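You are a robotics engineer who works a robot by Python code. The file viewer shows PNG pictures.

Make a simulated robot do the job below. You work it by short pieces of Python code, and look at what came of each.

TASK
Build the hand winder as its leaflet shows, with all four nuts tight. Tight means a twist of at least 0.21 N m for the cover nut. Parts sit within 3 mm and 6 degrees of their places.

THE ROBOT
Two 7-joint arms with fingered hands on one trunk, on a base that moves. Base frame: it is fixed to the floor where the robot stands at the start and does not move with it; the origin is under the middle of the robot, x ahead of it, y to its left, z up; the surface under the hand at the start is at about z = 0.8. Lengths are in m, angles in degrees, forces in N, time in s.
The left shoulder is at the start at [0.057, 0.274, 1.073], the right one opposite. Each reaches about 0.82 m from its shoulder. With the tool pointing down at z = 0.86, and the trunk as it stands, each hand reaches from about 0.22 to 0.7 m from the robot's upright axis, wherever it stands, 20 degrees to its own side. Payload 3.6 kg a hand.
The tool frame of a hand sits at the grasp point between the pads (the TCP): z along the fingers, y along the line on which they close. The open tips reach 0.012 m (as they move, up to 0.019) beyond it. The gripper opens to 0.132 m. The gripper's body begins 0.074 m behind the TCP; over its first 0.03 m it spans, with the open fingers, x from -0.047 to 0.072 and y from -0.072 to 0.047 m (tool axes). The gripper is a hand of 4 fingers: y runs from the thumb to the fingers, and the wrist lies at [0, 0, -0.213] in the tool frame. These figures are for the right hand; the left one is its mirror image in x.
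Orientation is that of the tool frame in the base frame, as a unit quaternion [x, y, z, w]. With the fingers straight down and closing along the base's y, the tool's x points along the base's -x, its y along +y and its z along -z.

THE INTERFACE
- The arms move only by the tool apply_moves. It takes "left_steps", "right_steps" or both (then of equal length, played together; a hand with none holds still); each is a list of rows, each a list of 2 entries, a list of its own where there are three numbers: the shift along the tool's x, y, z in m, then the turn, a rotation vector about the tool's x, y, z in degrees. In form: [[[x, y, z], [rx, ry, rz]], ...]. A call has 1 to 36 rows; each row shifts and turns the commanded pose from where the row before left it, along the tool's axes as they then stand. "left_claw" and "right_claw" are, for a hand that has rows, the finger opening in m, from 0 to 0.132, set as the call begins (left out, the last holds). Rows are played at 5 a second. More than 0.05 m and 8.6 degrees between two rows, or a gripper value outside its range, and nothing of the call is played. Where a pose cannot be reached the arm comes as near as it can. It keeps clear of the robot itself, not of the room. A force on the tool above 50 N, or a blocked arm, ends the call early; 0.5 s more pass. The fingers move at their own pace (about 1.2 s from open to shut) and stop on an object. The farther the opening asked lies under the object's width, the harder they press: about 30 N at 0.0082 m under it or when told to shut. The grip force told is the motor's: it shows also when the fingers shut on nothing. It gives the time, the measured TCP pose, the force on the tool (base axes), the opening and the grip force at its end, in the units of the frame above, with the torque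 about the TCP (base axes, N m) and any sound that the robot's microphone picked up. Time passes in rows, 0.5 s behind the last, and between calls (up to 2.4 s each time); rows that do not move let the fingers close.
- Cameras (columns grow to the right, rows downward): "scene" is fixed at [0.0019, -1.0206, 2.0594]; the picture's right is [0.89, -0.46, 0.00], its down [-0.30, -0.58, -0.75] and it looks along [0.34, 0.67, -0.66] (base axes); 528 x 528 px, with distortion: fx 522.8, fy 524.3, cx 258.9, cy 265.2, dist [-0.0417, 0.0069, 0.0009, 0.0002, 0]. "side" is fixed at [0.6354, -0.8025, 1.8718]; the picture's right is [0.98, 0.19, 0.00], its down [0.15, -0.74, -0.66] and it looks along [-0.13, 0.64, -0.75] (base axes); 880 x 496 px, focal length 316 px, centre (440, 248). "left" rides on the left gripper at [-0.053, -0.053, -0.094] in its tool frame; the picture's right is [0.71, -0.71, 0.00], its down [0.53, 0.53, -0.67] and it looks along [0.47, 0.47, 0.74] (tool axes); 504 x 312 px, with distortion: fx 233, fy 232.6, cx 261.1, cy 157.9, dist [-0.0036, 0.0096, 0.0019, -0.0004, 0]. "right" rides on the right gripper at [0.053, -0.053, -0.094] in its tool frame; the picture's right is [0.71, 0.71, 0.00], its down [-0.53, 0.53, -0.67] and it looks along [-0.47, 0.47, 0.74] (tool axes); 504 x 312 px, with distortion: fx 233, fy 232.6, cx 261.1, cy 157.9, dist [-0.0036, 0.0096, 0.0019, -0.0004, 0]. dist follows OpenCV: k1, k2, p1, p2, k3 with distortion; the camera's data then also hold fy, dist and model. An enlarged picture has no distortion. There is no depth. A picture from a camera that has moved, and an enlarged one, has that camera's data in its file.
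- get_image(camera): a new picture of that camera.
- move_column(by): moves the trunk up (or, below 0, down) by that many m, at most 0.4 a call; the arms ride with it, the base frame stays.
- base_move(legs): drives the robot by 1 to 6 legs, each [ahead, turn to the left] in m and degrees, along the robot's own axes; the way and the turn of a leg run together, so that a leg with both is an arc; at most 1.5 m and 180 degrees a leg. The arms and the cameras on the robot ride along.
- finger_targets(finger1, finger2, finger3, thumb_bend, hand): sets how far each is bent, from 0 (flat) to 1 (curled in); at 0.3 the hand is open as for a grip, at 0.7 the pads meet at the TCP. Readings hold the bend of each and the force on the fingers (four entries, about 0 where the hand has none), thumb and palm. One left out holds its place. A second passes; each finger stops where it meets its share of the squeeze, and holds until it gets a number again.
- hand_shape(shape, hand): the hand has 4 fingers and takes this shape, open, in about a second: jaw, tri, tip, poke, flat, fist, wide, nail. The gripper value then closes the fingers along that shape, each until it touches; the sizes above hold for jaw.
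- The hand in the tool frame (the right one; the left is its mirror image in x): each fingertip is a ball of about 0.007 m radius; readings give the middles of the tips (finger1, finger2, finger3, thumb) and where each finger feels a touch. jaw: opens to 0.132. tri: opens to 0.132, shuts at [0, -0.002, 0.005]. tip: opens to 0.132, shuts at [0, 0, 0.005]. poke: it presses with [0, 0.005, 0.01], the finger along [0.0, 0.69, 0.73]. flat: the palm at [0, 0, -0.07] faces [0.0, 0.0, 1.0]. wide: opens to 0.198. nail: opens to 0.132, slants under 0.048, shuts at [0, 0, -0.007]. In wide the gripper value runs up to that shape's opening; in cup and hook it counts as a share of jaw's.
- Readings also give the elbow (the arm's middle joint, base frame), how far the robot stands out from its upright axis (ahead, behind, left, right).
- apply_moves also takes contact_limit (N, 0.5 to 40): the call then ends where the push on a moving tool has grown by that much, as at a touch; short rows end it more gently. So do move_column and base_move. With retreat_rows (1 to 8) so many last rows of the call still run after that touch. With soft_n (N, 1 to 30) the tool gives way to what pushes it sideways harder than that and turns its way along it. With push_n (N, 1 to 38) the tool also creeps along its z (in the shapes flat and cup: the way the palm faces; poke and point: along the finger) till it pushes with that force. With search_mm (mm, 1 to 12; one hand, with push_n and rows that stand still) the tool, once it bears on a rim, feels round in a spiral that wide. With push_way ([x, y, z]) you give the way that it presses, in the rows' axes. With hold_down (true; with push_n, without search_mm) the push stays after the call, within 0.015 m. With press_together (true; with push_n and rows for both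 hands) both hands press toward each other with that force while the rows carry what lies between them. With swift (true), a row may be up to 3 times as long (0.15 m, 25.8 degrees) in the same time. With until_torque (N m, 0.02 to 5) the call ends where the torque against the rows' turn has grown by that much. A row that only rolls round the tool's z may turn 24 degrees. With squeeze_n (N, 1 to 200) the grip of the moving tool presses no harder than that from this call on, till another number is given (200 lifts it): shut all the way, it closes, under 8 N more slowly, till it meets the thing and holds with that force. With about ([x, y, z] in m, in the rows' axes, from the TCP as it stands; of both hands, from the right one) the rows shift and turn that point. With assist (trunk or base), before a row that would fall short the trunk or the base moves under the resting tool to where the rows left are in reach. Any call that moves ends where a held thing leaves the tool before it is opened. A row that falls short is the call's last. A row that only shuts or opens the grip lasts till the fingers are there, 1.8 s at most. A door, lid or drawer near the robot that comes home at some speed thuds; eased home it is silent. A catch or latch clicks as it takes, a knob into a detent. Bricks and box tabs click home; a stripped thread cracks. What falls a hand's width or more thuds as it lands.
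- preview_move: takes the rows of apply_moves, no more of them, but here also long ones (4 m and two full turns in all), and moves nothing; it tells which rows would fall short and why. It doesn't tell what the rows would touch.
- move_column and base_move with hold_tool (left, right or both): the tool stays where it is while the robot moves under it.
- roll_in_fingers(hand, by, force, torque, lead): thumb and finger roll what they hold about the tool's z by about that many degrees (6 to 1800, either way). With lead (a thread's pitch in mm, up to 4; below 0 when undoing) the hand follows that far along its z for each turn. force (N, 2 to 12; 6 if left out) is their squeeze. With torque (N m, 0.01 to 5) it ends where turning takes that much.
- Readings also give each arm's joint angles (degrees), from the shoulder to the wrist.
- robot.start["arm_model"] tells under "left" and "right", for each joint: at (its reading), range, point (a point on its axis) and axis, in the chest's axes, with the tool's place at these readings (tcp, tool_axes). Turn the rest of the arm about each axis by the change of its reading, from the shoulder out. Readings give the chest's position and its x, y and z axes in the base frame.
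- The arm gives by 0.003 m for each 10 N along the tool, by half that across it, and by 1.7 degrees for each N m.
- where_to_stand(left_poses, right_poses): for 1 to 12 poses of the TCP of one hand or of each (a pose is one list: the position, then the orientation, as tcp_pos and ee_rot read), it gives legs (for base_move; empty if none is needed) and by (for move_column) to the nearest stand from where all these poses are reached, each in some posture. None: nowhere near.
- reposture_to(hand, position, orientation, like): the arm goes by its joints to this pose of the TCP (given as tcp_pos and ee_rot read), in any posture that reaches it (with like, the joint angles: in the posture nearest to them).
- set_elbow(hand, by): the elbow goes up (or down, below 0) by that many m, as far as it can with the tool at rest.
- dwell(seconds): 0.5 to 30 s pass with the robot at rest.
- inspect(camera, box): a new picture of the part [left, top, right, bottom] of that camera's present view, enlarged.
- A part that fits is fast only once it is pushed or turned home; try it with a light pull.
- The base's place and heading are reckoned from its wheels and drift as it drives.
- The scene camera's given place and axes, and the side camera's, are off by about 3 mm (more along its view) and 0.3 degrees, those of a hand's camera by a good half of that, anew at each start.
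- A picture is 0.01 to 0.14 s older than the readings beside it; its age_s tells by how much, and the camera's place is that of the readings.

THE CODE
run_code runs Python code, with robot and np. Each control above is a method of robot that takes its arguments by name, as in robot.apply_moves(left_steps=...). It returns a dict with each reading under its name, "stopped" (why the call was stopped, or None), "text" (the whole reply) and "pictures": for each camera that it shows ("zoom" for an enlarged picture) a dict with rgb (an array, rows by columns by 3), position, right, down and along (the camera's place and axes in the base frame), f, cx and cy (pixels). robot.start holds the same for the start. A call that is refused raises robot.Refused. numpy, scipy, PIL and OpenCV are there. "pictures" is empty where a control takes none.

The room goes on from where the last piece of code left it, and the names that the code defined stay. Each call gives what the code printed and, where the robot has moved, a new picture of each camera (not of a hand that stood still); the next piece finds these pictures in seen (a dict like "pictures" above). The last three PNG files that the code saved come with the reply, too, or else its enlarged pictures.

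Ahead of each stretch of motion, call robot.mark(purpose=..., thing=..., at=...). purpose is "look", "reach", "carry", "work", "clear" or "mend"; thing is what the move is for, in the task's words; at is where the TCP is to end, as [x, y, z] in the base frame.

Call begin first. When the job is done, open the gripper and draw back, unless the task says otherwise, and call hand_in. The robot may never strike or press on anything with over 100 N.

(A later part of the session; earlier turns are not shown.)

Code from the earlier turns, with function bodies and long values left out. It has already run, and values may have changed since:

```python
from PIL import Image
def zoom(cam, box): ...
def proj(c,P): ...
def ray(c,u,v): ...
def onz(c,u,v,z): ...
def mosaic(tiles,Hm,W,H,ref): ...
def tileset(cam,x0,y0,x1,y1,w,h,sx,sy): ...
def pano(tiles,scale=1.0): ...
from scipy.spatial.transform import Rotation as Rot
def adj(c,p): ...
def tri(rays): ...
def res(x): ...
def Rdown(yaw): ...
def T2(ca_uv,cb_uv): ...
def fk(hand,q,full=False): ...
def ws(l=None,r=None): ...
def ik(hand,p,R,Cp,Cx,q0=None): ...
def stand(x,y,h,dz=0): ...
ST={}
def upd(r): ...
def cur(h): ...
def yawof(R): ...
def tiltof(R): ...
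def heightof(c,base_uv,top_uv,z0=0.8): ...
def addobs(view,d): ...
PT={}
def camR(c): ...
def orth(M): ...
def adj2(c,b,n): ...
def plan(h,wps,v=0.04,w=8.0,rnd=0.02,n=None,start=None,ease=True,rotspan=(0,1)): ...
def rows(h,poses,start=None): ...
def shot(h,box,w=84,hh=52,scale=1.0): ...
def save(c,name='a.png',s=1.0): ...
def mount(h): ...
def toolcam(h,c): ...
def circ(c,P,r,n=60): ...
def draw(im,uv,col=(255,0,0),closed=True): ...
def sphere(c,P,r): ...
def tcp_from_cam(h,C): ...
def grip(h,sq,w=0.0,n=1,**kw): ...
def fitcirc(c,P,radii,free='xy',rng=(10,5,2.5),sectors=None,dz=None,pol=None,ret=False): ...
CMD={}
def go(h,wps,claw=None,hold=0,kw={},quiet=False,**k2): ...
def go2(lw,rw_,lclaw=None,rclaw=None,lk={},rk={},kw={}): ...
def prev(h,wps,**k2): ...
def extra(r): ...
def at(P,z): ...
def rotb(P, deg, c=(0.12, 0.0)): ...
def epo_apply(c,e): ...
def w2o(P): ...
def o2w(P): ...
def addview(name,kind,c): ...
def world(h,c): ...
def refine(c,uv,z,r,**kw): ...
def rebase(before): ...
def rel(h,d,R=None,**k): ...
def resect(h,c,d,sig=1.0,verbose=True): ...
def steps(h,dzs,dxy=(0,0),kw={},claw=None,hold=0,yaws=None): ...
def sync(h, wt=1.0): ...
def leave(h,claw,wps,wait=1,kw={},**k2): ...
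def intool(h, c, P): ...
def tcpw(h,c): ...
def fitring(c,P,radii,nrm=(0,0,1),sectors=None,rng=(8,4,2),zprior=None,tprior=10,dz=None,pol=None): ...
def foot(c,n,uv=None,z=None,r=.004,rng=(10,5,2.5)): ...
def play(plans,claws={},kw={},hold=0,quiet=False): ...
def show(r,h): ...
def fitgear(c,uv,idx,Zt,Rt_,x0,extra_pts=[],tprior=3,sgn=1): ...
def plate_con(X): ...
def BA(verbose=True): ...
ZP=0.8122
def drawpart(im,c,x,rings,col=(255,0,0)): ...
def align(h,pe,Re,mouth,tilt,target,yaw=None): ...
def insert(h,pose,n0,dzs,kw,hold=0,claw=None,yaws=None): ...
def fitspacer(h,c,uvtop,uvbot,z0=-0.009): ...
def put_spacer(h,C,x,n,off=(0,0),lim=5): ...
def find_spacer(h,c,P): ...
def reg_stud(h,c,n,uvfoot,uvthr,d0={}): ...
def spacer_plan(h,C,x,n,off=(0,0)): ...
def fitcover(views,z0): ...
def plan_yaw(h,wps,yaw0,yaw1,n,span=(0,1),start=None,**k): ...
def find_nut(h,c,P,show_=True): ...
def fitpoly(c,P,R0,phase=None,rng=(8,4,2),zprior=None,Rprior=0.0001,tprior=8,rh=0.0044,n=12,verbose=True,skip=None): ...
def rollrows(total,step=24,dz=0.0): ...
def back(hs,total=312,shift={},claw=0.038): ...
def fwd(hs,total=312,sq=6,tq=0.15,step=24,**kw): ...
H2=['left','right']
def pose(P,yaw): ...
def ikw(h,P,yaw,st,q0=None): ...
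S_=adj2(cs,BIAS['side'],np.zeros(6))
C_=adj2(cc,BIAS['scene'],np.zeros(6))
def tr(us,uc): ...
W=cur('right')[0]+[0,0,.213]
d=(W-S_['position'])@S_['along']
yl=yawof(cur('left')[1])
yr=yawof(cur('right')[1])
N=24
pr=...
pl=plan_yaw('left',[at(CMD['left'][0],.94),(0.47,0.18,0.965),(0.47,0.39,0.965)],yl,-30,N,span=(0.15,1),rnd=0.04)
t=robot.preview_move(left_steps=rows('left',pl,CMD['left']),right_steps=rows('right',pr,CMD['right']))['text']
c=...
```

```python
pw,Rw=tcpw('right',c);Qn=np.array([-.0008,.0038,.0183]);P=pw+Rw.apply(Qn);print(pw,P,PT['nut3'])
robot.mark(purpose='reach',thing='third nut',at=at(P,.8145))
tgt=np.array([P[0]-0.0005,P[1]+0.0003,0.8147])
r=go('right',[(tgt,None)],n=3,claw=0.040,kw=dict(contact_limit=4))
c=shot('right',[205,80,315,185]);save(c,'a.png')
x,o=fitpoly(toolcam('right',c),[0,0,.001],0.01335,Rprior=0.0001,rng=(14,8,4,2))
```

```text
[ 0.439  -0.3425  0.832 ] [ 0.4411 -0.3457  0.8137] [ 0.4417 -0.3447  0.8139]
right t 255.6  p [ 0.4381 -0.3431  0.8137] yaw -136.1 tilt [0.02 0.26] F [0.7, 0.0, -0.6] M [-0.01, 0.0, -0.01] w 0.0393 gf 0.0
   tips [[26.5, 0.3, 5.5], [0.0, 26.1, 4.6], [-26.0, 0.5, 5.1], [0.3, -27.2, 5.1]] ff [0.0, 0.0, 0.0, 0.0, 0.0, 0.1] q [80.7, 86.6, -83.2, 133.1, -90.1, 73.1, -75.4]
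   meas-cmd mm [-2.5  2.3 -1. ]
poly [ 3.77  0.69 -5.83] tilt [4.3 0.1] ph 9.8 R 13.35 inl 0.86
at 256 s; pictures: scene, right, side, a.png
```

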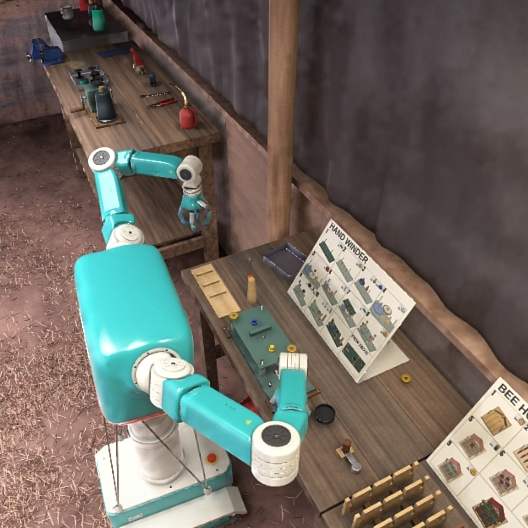

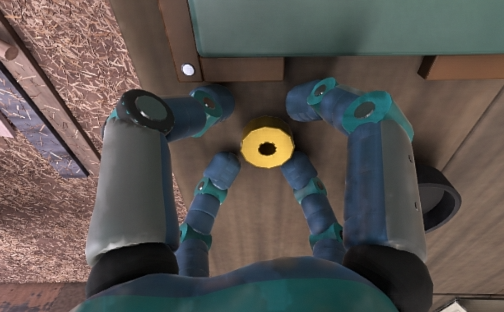

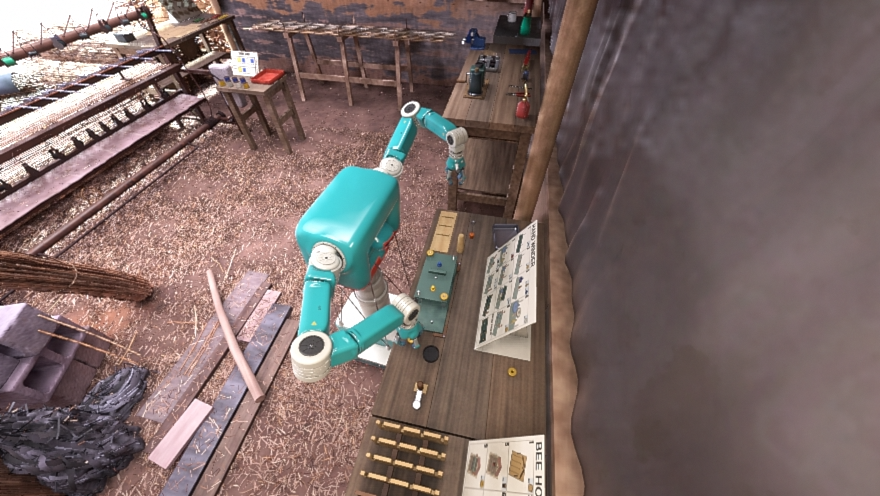

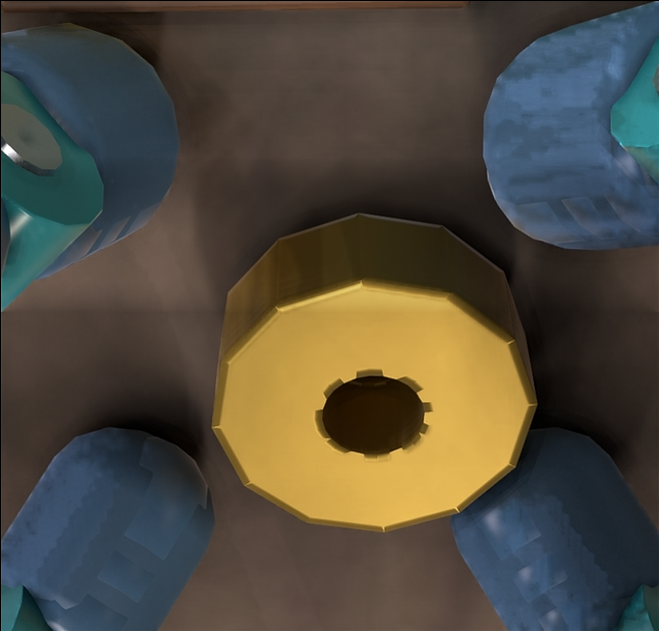

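```python
tc=toolcam('right',c);Q=onz(tc,373,415,0.0003);print(Q)
d=Rw.apply([Q[0],Q[1],0]);print(d)
r=go('right',[(CMD['right'][0]+[d[0],d[1],0],None)],n=1)
r=grip('right',8,n=2)
c=shot('right',[205,80,315,185]);save(c,'a.png')
```

```text
[0.0005 0.0046 0.0003]
[ 0.0036 -0.003  -0.    ]
right t 256.1  p [ 0.4416 -0.347   0.8144] yaw -136.0 tilt [0.02 0.26] F [-0.2, -0.2, -0.2] M [0.01, 0.01, -0.02] w 0.0393 gf 0.1
   tips [[26.5, 0.3, 5.5], [0.0, 26.1, 4.6], [-26.0, 0.5, 5.1], [0.3, -27.2, 5.1]] ff [0.0, 0.0, 0.0, 0.1, 0.0, 0.0] q [80.7, 86.6, -83.1, 132.1, -89.8, 73.2, -76.5]
   meas-cmd mm [-2.6  1.4 -0.3]
right t 257.5  p [ 0.4418 -0.3471  0.8141] yaw -136.1 tilt [0.02 0.26] F [0.0, 0.5, 0.9] M [0.02, 0.03, -0.02] w 0.02 gf 6.0
   tips [[19.8, -0.4, 5.3], [0.6, 18.8, 6.4], [-17.3, -0.2, 4.2], [0.6, -16.2, 6.1]] ff [4.2, 5.9, 5.3, 0.0, 6.1, 0.1] q [80.7, 86.5, -83.1, 132.1, -89.9, 73.1, -76.4]
  >> left_mean force: [0.11, 0.1, -0.24]
  >> right_mean force: [-0.1, -0.18, 0.08]
  >> right_touch: [[0.0138, 0.0003, 0.0051], [-0.0012, 0.014, 0.0057], [-0.0125, -0.0019, 0.0044], [0.0006, -0.0115, 0.0061]]
at 258 s; pictures: scene, right, side, a.png
```

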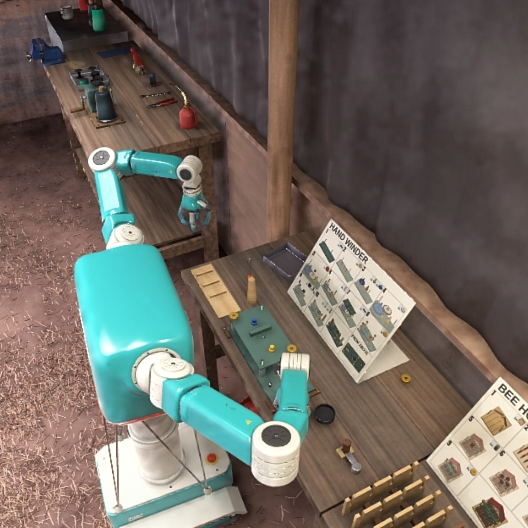

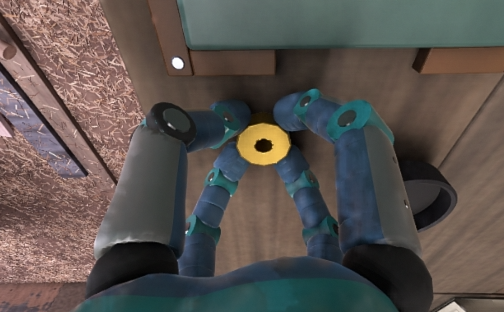

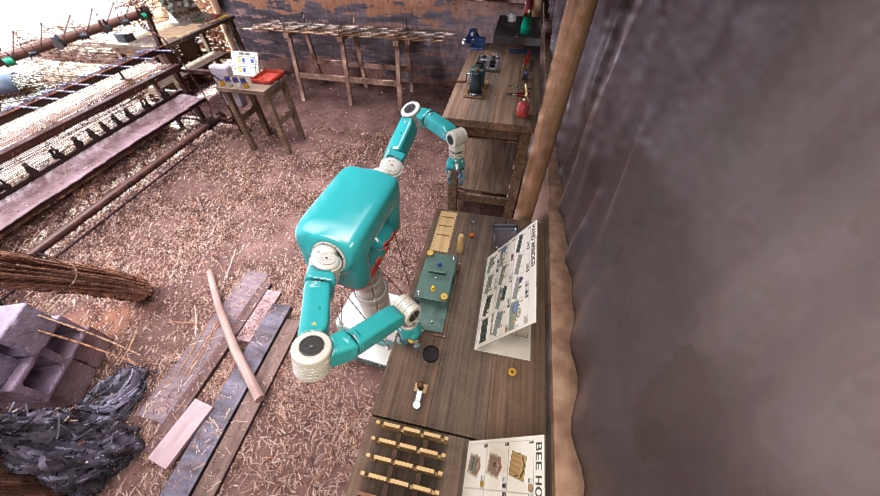

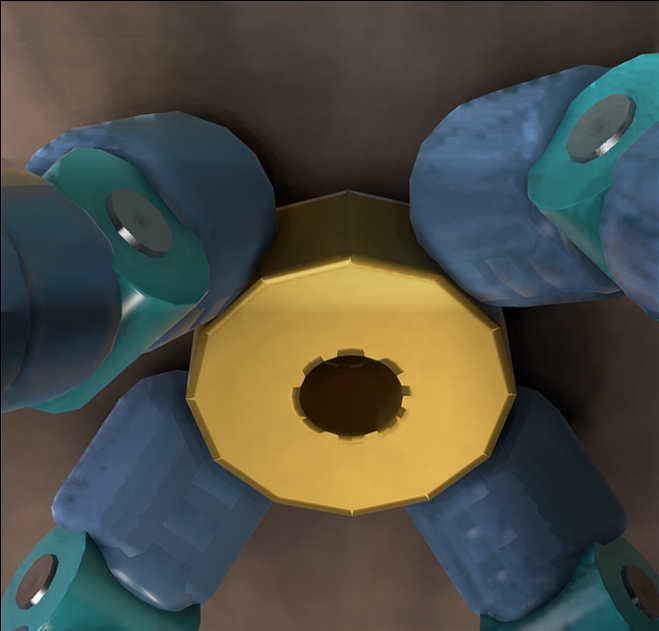

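```python
CMD['right']=(CMD['right'][0]+[-.0024,.0016,-.0006],Rdown(224))
p0=CMD['right'][0];T=at(PT['S3'],.904)
pr=plan_yaw('right',[at(p0,.86),(0.438,-0.27,0.915),at(PT['S3'],.914),T],224,322,14,span=(0.07,0.95),rnd=0.03)
t=robot.preview_move(right_steps=rows('right',pr,CMD['right']))['text'];print(t.split('\n')[0])
if t.startswith('every'):
    robot.mark(purpose='carry',thing='third nut',at=at(PT['S3'],.884))
    r=play({'right':pr})
    cr=shot('right',[130,0,400,200]);cw=world('right',cr);im=cr['rgb'].copy()
    for n in('S1','S2','S3','S4'):
        for z in(0.863,0.8785): draw(im,circ(cw,np.array(at(PT[n],z)),.004))
    for n in('P1','P2','j1'): draw(im,circ(cw,at(PT[n],.825),.003))
    Image.fromarray(im).save('a.png')
```

```text
every row is in reach
right t 260.8  p [ 0.4323 -0.1878  0.9045] yaw -37.9 tilt [0.29 0.14] F [0.9, -0.1, -0.9] M [0.0, -0.01, 0.01] w 0.0202 gf 5.4
   tips [[19.8, -0.4, 5.3], [0.1, 19.3, 5.7], [-15.8, 0.1, 6.1], [0.6, -16.2, 6.1]] ff [4.3, 6.3, 5.2, 0.0, 6.0, 0.0] q [95.0, 60.3, -71.6, 132.3, -77.6, 86.3, -145.1]
   meas-cmd mm [-1.1  0.1  0.5]
  >> right_touch: [[0.0139, 0.0013, 0.0057], [-0.0013, 0.0138, 0.0053], [-0.012, -0.0008, 0.0049], [0.0009, -0.0123, 0.0062]]
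at 261 s; pictures: scene, right, side, a.png
```

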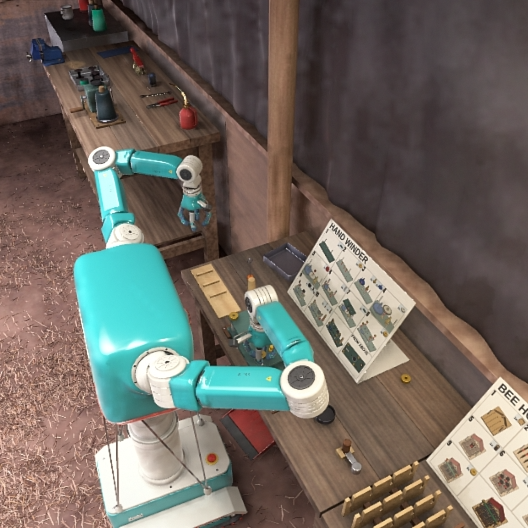

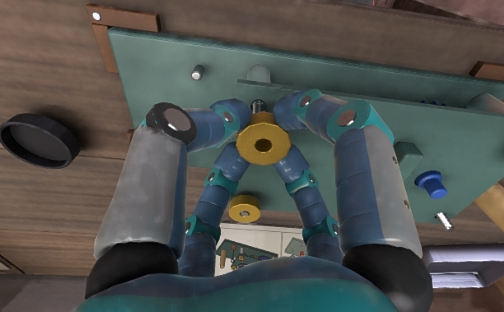

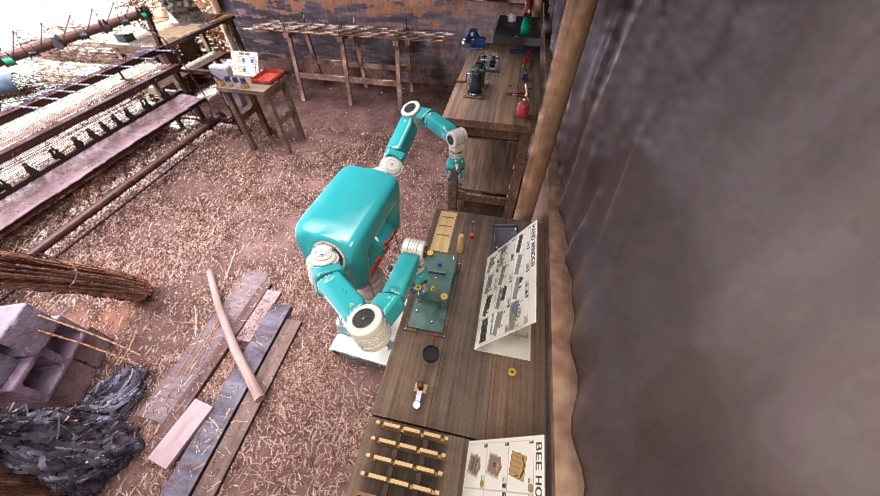

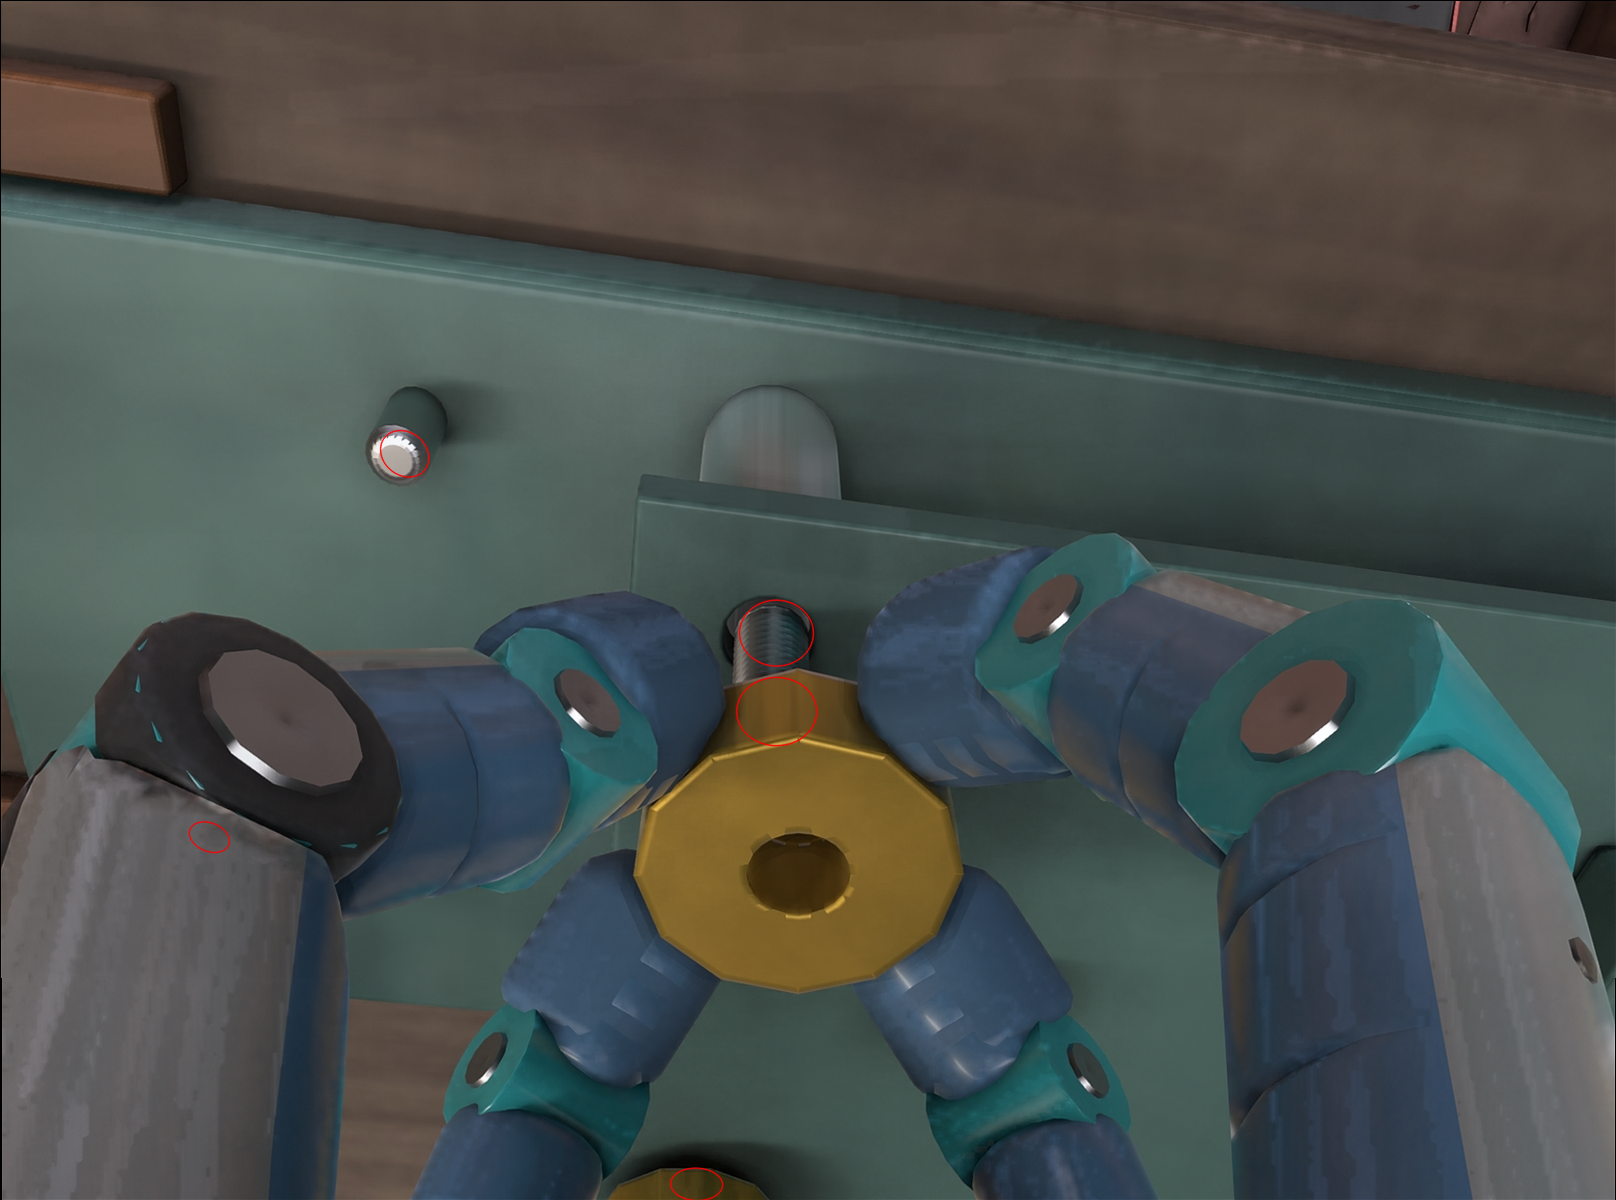

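```python
def nut_in_hand(h,c,uv):
    tc=toolcam(h,c);tp=c['tips'];cen=np.array([(tp[0,0]+tp[2,0])/2,(tp[1,1]+tp[3,1])/2])
    zs=np.arange(-.004,.005,.00025);e=[np.linalg.norm(onz(tc,*uv,z)[:2]-cen) for z in zs];z=zs[np.argmin(e)]
    P=onz(tc,*uv,z);x,o=fitpoly(tc,P,0.01335,zprior=1e-5,Rprior=0.002);print('tips centre',(cen*1e3).round(1),'P',(P*1e3).round(1));return x,P
x,P=nut_in_hand('right',cr,(799,873))
Cr=resect('right',cr,{tuple(at(PT['P1'],.825)):(398,457),tuple(at(PT['S3'],.863)):(772,634),tuple(at(PT['S3'],ZP)):(769,447)},2.0)
pe,Re=tcp_from_cam('right',Cr);print(pe,yawof(Re),tiltof(Re))
mouth=P+Rot.from_rotvec([-x[4],x[3],0]).apply([0,0,.014])
print('d',((pe+Re.apply(mouth)-PT['S3'])*1e3).round(1))
a=align('right',pe,Re,mouth,(0,0),at(PT['S3'],0.8815));print(a[0],CMD['right'][0])
print(robot.preview_move(right_steps=[[[0,0,.02],[0,0,0]]]+rollrows(300))['text'])
```

```text
poly [ 1.12  1.17 -0.5 ] tilt [ 0.6 -0.5] ph 14.3 R 14.14 inl 0.92
tips centre [2.  1.6] P [ 1.4  1.1 -0.5]
resect [-0.2  0.4 -0. ] [0.08 0.06 0.  ] res [ 0.5 -0.3 -0.9  0.9  0.7 -0.8]
[ 0.4321 -0.1872  0.9048] -37.93206809426155 [0.2235 0.2374]
d [-1.8  2.4 11.9]
[ 0.4352 -0.1902  0.8942] [ 0.4334 -0.1879  0.904 ]
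every row is in reach
right fingertips at the last pose, as now bent (base frame): [[0.416, -0.195, 0.879], [0.427, -0.17, 0.879], [0.448, -0.182, 0.878], [0.44, -0.203, 0.878]]
at 261 s; pictures: scene, side
```

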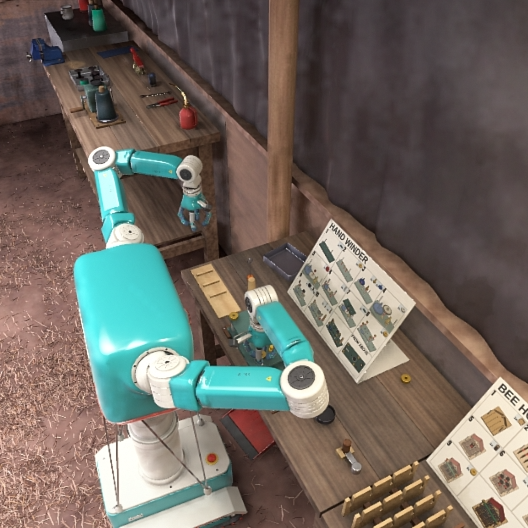

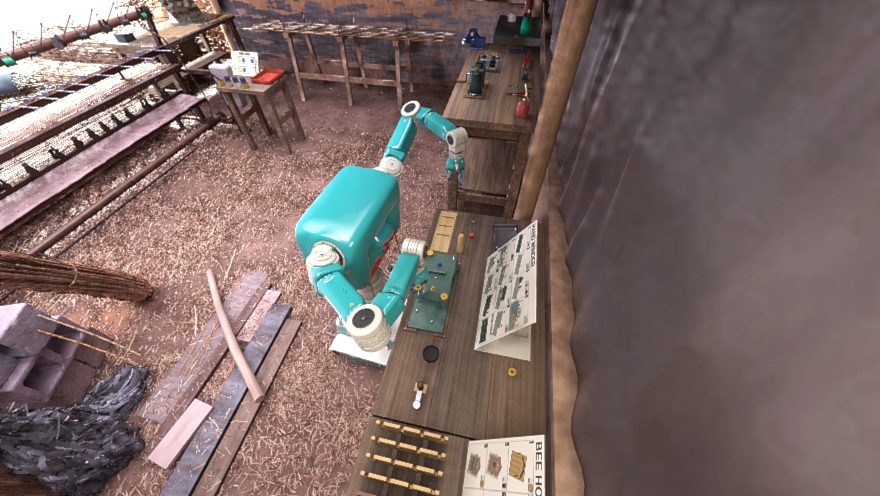

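```python
r=insert('right',a,2,[-.002]*5+[-.003]*2,dict(contact_limit=3.5))
c=shot('right',[205,80,315,185]);save(c,'a.png')
```

```text
right t 262.2 STOPPED p [ 0.4345 -0.1899  0.893 ] yaw -37.9 tilt [0.18 0.18] F [-1.1, -1.3, -0.6] M [-0.01, -0.02, 0.02] w 0.0202 gf 6.5
   tips [[17.4, 0.1, 5.2], [-0.2, 18.5, 6.4], [-15.8, 0.1, 6.1], [0.6, -16.2, 6.1]] ff [5.9, 6.1, 6.3, 0.1, 7.3, 0.0] q [93.5, 60.1, -72.5, 132.4, -79.6, 85.7, -145.3]
   meas-cmd mm [-0.7  0.3 14.8]
  >> right_touch: [[0.0141, -0.0001, 0.0038], [-0.0012, 0.0139, 0.0053], [-0.012, -0.0016, 0.0052], [0.0011, -0.0117, 0.0061]]
  >> stopped in row 4 (right hand): the force on the tool changed by as much as was asked; the commanded pose now lies on the row's line, as far along as the tool got
at 262 s; pictures: scene, right, side, a.png
```

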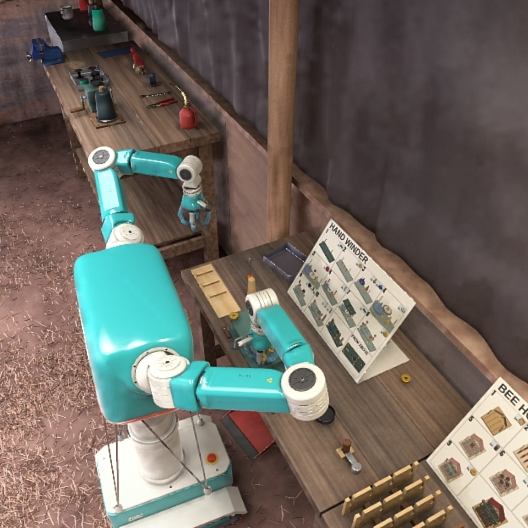

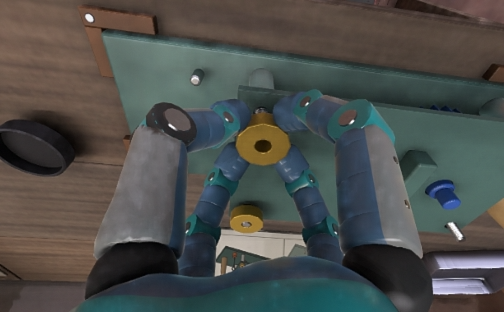

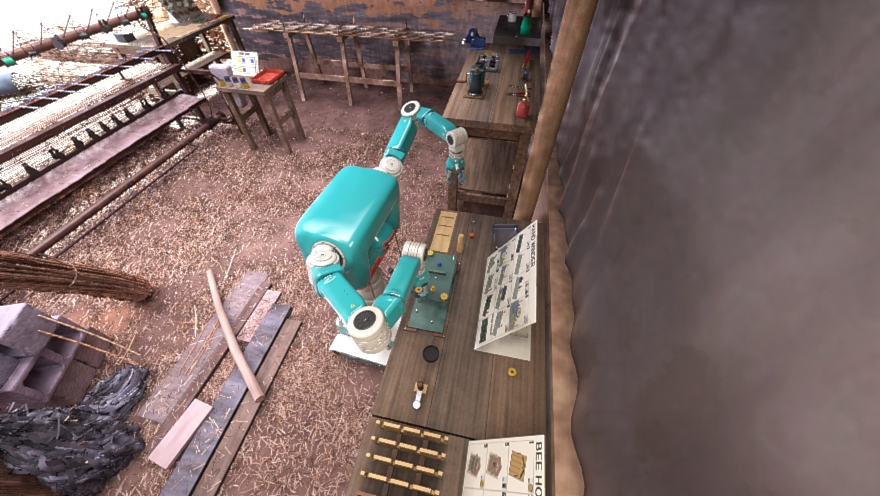

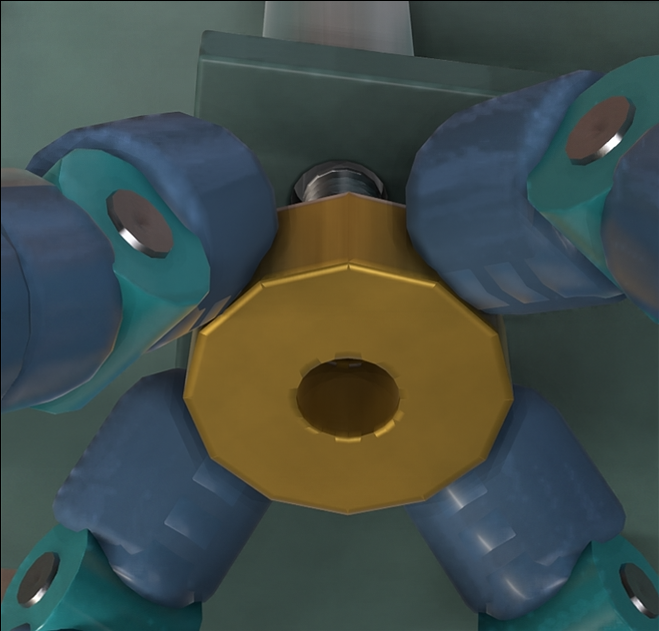

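```python
cr=shot('right',[130,0,400,200]);cw=world('right',cr);im=cr['rgb'].copy()
for n in('S3',):
    for z in(0.863,): draw(im,circ(cw,np.array(at(PT[n],z)),.004))
    draw(im,circ(cw,np.array(at(PT[n],ZP)),.009))
for n in('P1',): draw(im,circ(cw,at(PT[n],.825),.003))
Image.fromarray(im[350:1050,300:1100]).resize((1600,1400)).save('a.png')
x,P=nut_in_hand('right',cr,(797,877))
```

```text
poly [ 0.7   1.34 -0.5 ] tilt [ 2.  -1.1] ph 15.1 R 14.13 inl 0.90
tips centre [0.8 1.2] P [ 0.9  1.3 -0.5]
at 262 s; pictures: a.png
```

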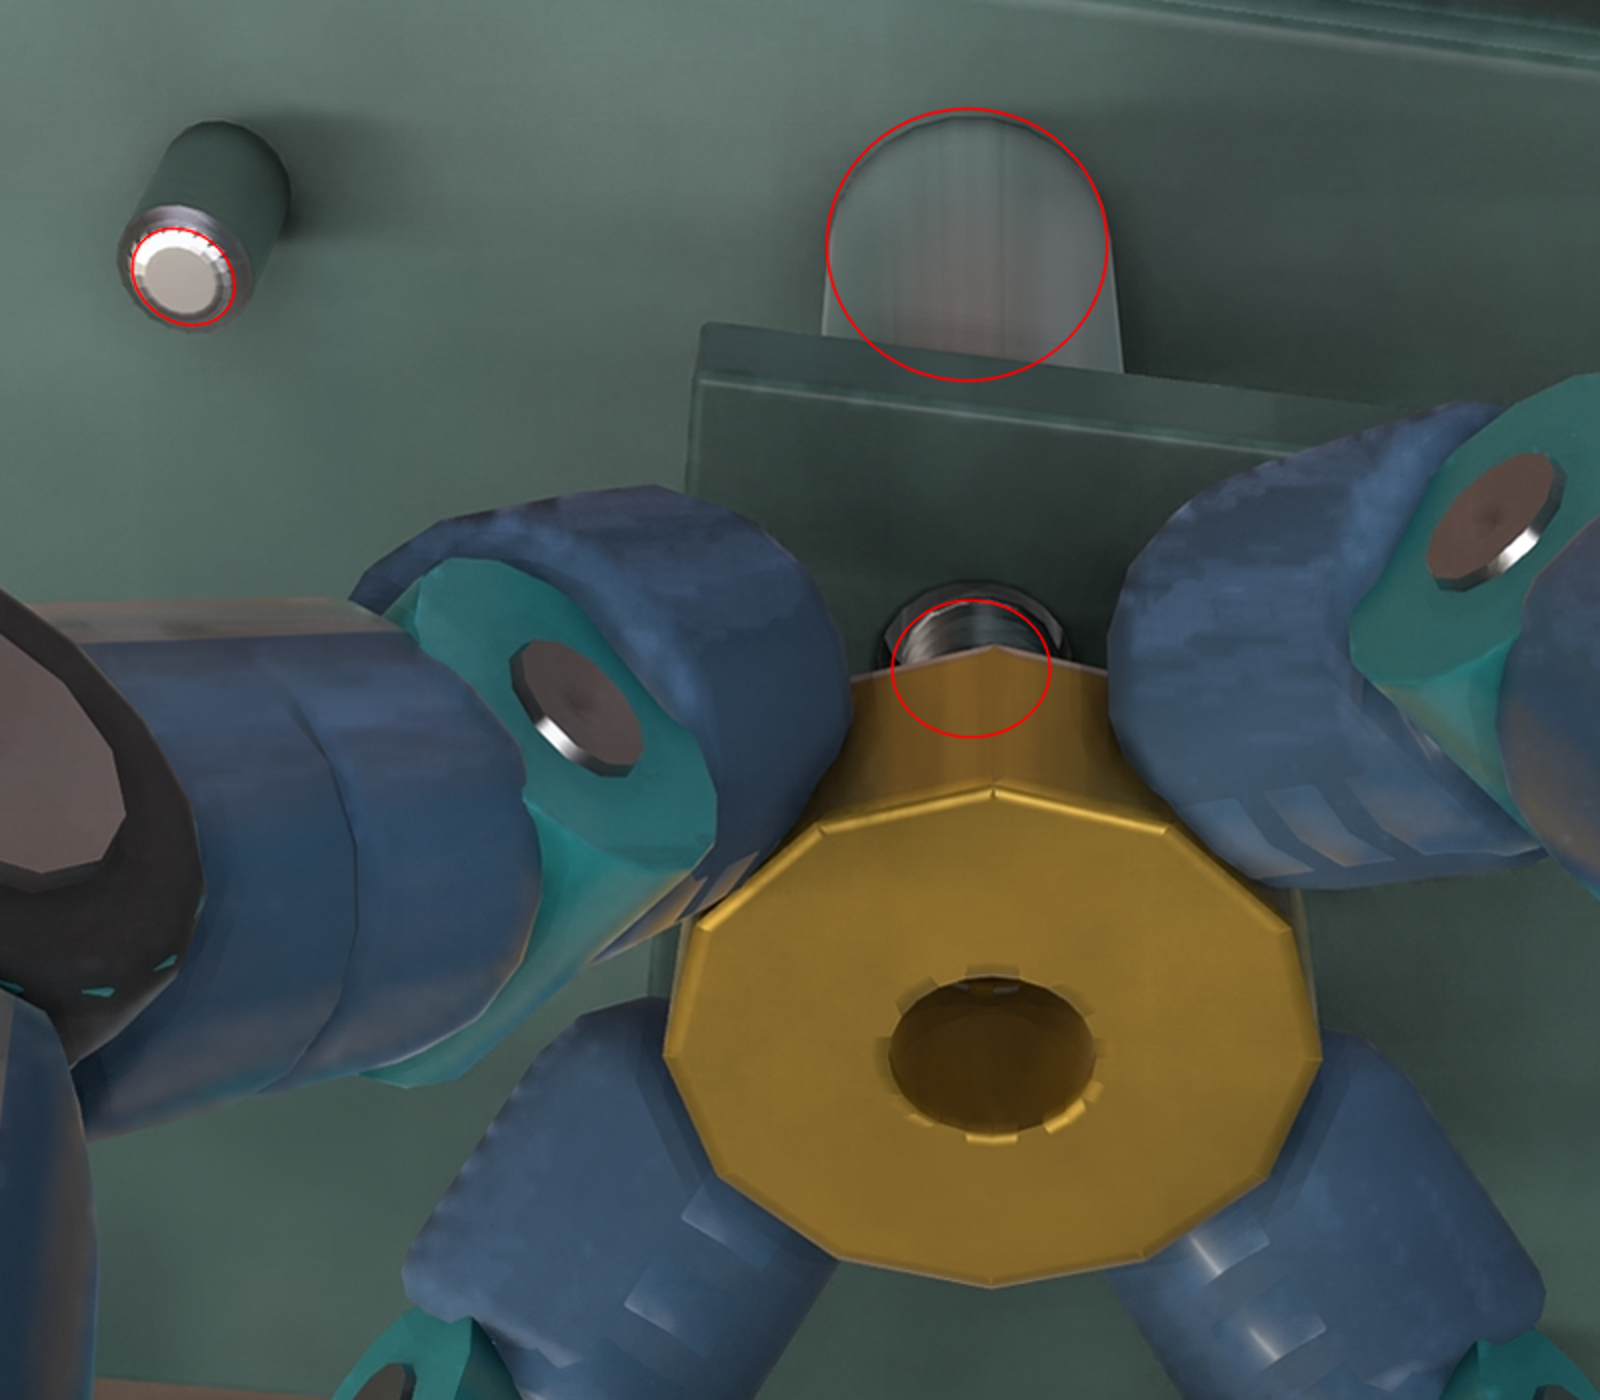

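```python
f2=lambda u,v:(300+u/2,350+v/2)
Cr=resect('right',cr,{tuple(at(PT['P1'],.825)):f2(182,279),tuple(at(PT['S3'],.863)):f2(975,668),tuple(at(PT['S3'],ZP)):f2(968,249)},2.0)
pe,Re=tcp_from_cam('right',Cr);print(pe,yawof(Re),tiltof(Re))
mouth=P+Rot.from_rotvec([-x[4],x[3],0]).apply([0,0,.014]);print(mouth)
print('d',((pe+Re.apply(mouth)-PT['S3'])*1e3).round(1), 'level',((pe+Re.apply(P+[0,0,.014])-PT['S3'])*1e3).round(1))
```

```text
resect [ 0.1 -0.2 -0.1] [ 0.02  0.02 -0.02] res [ 0.5 -0.4 -0.5  0.4  0.  -0.1]
[ 0.4336 -0.1887  0.8928] -38.08108463289095 [0.1438 0.1273]
[0.0014 0.001  0.0135]
d [-0.2  0.9 -0.1] level [ 0.3  0.8 -0.2]
at 262 s; pictures: none, as the robot has not moved
```

```python
r=steps('right',[0,-.001,-.0015,-.002,-.002,-.002,-.002,-.002],dxy=(-.0003,-.0011),kw=dict(contact_limit=4))
c=shot('right',[205,80,315,185]);save(c,'a.png')
```

```text
right t 264.6 STOPPED p [ 0.4346 -0.1907  0.8818] yaw -37.9 tilt [0.18 0.18] F [-1.3, 0.8, 3.2] M [-0.01, 0.0, 0.03] w 0.0203 gf 6.6
   tips [[19.1, 0.1, 4.0], [-0.4, 18.1, 5.9], [-15.7, -0.1, 4.4], [0.2, -15.4, 4.8]] ff [6.9, 7.5, 6.8, 0.0, 7.5, 0.0] q [92.2, 59.9, -73.2, 132.7, -81.5, 85.1, -145.1]
   meas-cmd mm [0.4 0.3 1.3]
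  >> right_touch: [[0.015, 0.0009, 0.0045], [-0.0014, 0.0144, 0.0069], [-0.012, -0.001, 0.0055], [0.0007, -0.0116, 0.0057]]
  >> stopped in row 8 (right hand): the force on the tool changed by as much as was asked; the commanded pose now lies on the row's line, as far along as the tool got
at 265 s; pictures: scene, right, side, a.png
```

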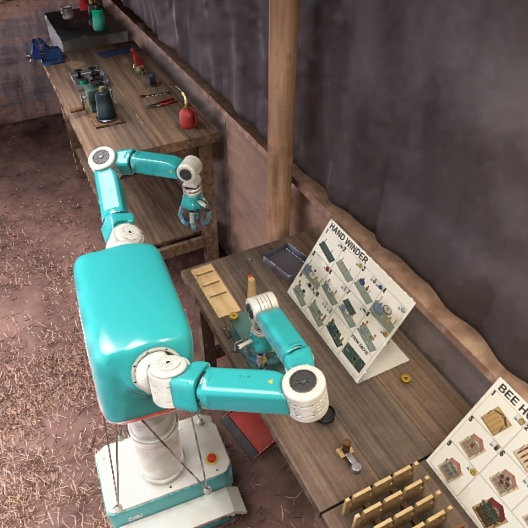

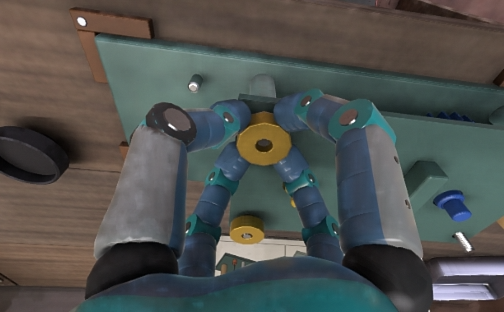

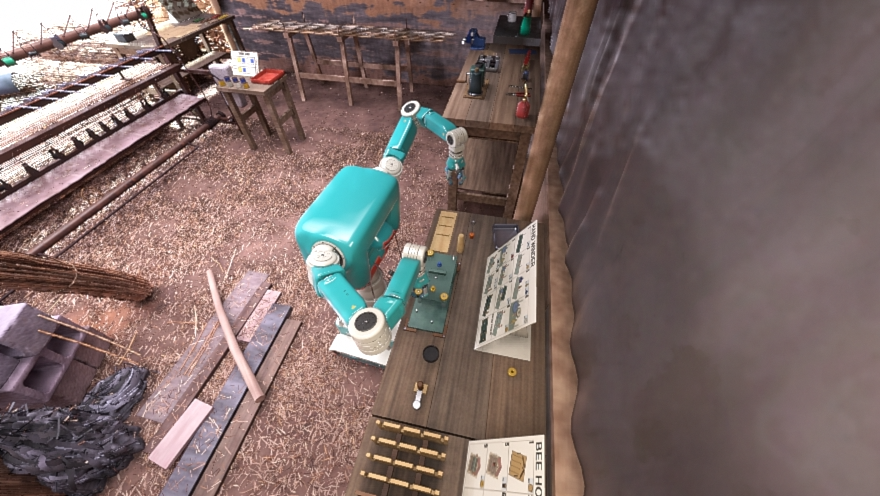

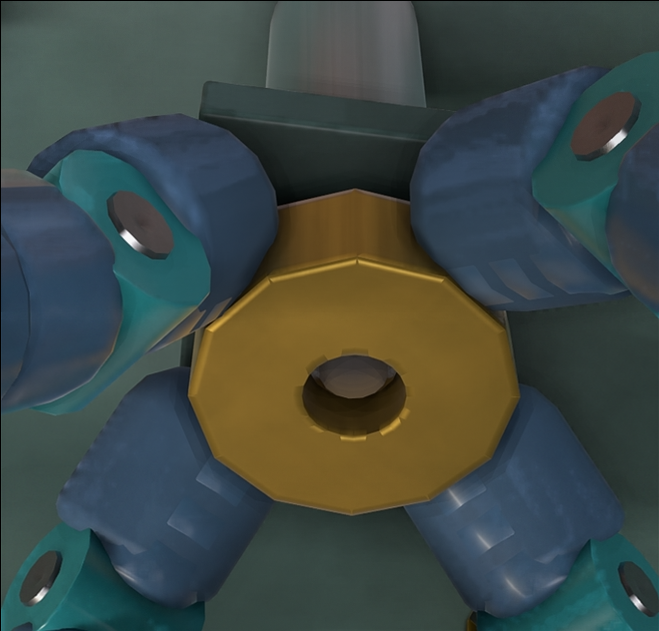

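```python
robot.mark(purpose='work',thing='nut on the third stud',at=at(PT['S3'],.880))
r=upd(robot.apply_moves(right_steps=rollrows(300),about=[0.0015,0.0012,0],push_n=3,until_torque=0.15));show(r,'right');print(r['stopped'])
if not r['stopped']:
    F=np.array(ST['right_ft_force']);sh=cur('right')[1].apply([.0014,.0011,0])+np.r_[F[:2]*.00015,0.0006]
    r=back(['right'],310,{'right':sh})
    c=shot('right',[205,80,315,185]);save(c,'a.png')
    x,o=fitpoly(toolcam('right',c),[0,0,-.001],0.01415,Rprior=0.0001,rng=(14,8,4,2))
```

```text
right t 268.1  p [ 0.4348 -0.1894  0.8815] yaw 21.6 tilt [-0.02  0.11] F [-1.1, 0.8, 2.3] M [-0.03, -0.03, 0.04] w 0.0194 gf 8.3
   tips [[19.1, 0.1, 4.0], [-0.1, 19.4, 5.0], [-16.4, 0.1, 5.8], [-0.2, -15.8, 5.8]] ff [7.2, 8.9, 7.8, 0.0, 8.0, 0.1] q [98.6, 60.8, -80.9, 132.3, -79.8, 79.5, 154.0]
None
right t 272.4  p [ 0.4352 -0.1896  0.8826] yaw -28.0 tilt [-0.11  0.03] F [0.3, 0.4, 0.5] M [0.03, 0.01, 0.02] w 0.0358 gf 0.0
   tips [[25.7, -0.1, 6.3], [-0.2, 25.2, 4.8], [-25.4, 0.2, 5.6], [0.2, -25.8, 5.7]] ff [0.0, 0.0, 0.1, 0.1, 0.0, 0.1] q [86.2, 57.8, -66.4, 132.3, -83.0, 90.5, -154.4]
poly [ 0.39  0.77 -0.47] tilt [0.8 0. ] ph 25.4 R 14.15 inl 1.00
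at 272 s; pictures: scene, right, side, a.png
```

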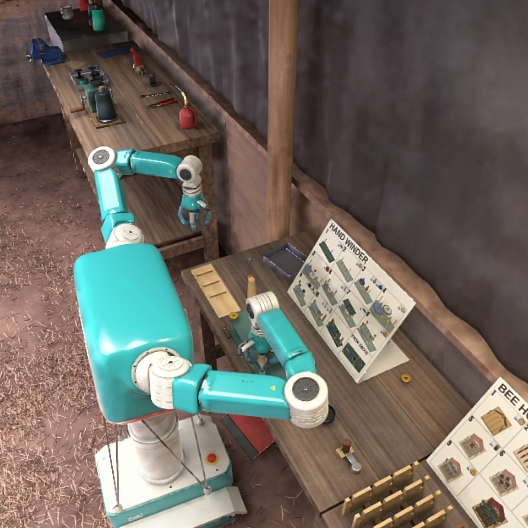

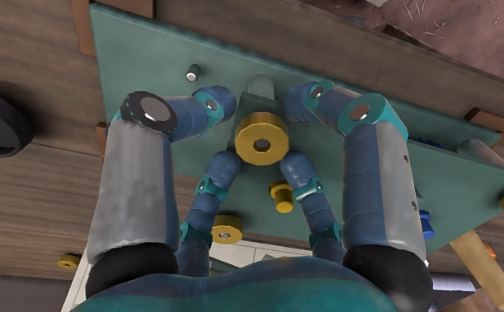

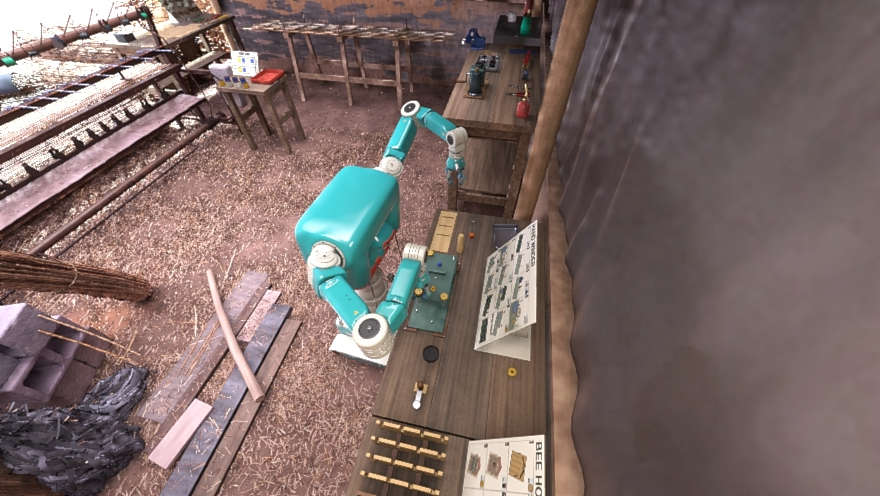

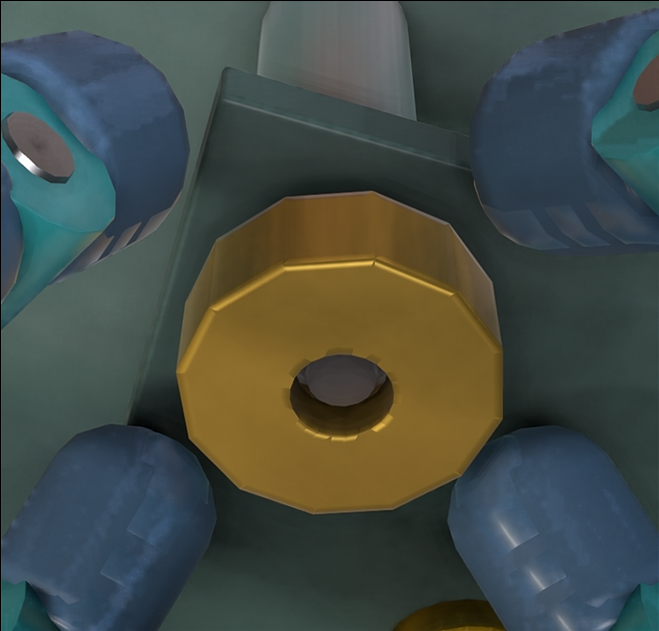

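```python
def rundown(h,done,dz=(-.0012,-.001),sh0=np.zeros(3)):
    r=fwd([h],312,6,0.15)
    if r['stopped']: return r
    r=back([h],312,{h:np.array([0,0,dz[0]])+sh0});r=fwd([h],312,6,0.15)
    if r['stopped']: return r
    r=back([h],312,{h:np.array([0,0,dz[1]])})
    rest=1120-done-624
    return fwd([h],rest,6,0.15)
def tighten(h,tq=0.27):
    y0=yawof(cur(h)[1]);m0=ST[h+'_moment'][2]
    r=upd(robot.apply_moves(**{h+'_steps':[[[0,0,0],[0,0,3.0]]]*34,h+'_claw':0.0},squeeze_n=12,until_torque=float(np.clip(tq-m0,0.15,0.36))));show(r,h);print(r['stopped'],'turned',(y0-yawof(cur(h)[1]))%360);extra(r)
    return r
r=rundown('right',300)
c=shot('right',[205,80,315,185]);save(c,'a.png')
```

```text
right t 276.1  p [ 0.434  -0.1896  0.8798] yaw 19.9 tilt [-0.27  0.19] F [0.0, -1.3, -0.2] M [-0.04, 0.04, 0.05] w 0.0218 gf 6.4
   tips [[18.0, -0.5, 5.2], [0.2, 18.4, 4.9], [-17.0, 0.3, 5.7], [-0.3, -16.6, 4.6]] ff [6.3, 4.7, 6.2, 0.0, 6.1, 0.1] q [99.7, 61.0, -81.2, 132.6, -78.9, 79.2, 156.0]
right t 280.4  p [ 0.4336 -0.1896  0.8801] yaw -27.8 tilt [-0.11  0.03] F [-0.9, -0.6, -0.5] M [-0.01, -0.02, 0.02] w 0.0368 gf 0.1
   tips [[25.8, -0.2, 6.1], [-0.6, 26.4, 4.9], [-24.5, 0.4, 6.1], [0.4, -26.4, 6.1]] ff [0.0, 0.1, 0.0, 0.1, 0.0, 0.0] q [85.8, 57.4, -65.2, 132.4, -82.7, 91.5, -154.2]
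right t 284.1  p [ 0.434  -0.1893  0.8795] yaw 19.8 tilt [0.11 0.02] F [0.4, -0.8, 0.2] M [-0.01, 0.04, 0.03] w 0.0203 gf 4.4
   tips [[17.2, 0.6, 5.2], [0.0, 18.2, 5.1], [-17.2, 0.0, 5.4], [-0.3, -17.1, 4.8]] ff [4.2, 3.7, 4.8, 0.0, 5.1, 0.0] q [98.8, 60.7, -80.2, 132.7, -79.6, 80.0, 156.6]
right t 288.4  p [ 0.4352 -0.188   0.8783] yaw -28.0 tilt [-0.47 -0.  ] F [0.0, 0.0, -0.2] M [0.01, 0.03, 0.01] w 0.0379 gf 0.1
   tips [[25.7, -0.2, 5.3], [0.4, 25.4, 4.9], [-25.9, -0.1, 4.3], [0.2, -26.7, 4.8]] ff [0.0, 0.0, 0.0, 0.0, 0.1, 0.0] q [85.5, 57.2, -65.0, 132.1, -82.8, 91.7, -154.2]
right t 291.7 STOPPED p [ 0.4342 -0.1881  0.8786] yaw 136.2 tilt [0.04 0.11] F [-0.8, -1.6, -0.3] M [0.01, -0.02, 0.01] w 0.0161 gf 6.1
   tips [[13.5, 0.2, 5.7], [-0.5, 13.9, 5.3], [-14.7, 0.0, 3.8], [0.5, -14.4, 5.3]] ff [5.3, 6.0, 4.4, 0.1, 5.3, 0.0] q [93.6, 59.8, -74.0, 132.6, -80.7, 84.4, 40.8]
stopped in row 10 (right hand): the torque grew by the amount asked; the commanded pose is now the measured one
at 292 s; pictures: scene, right, side, a.png
```

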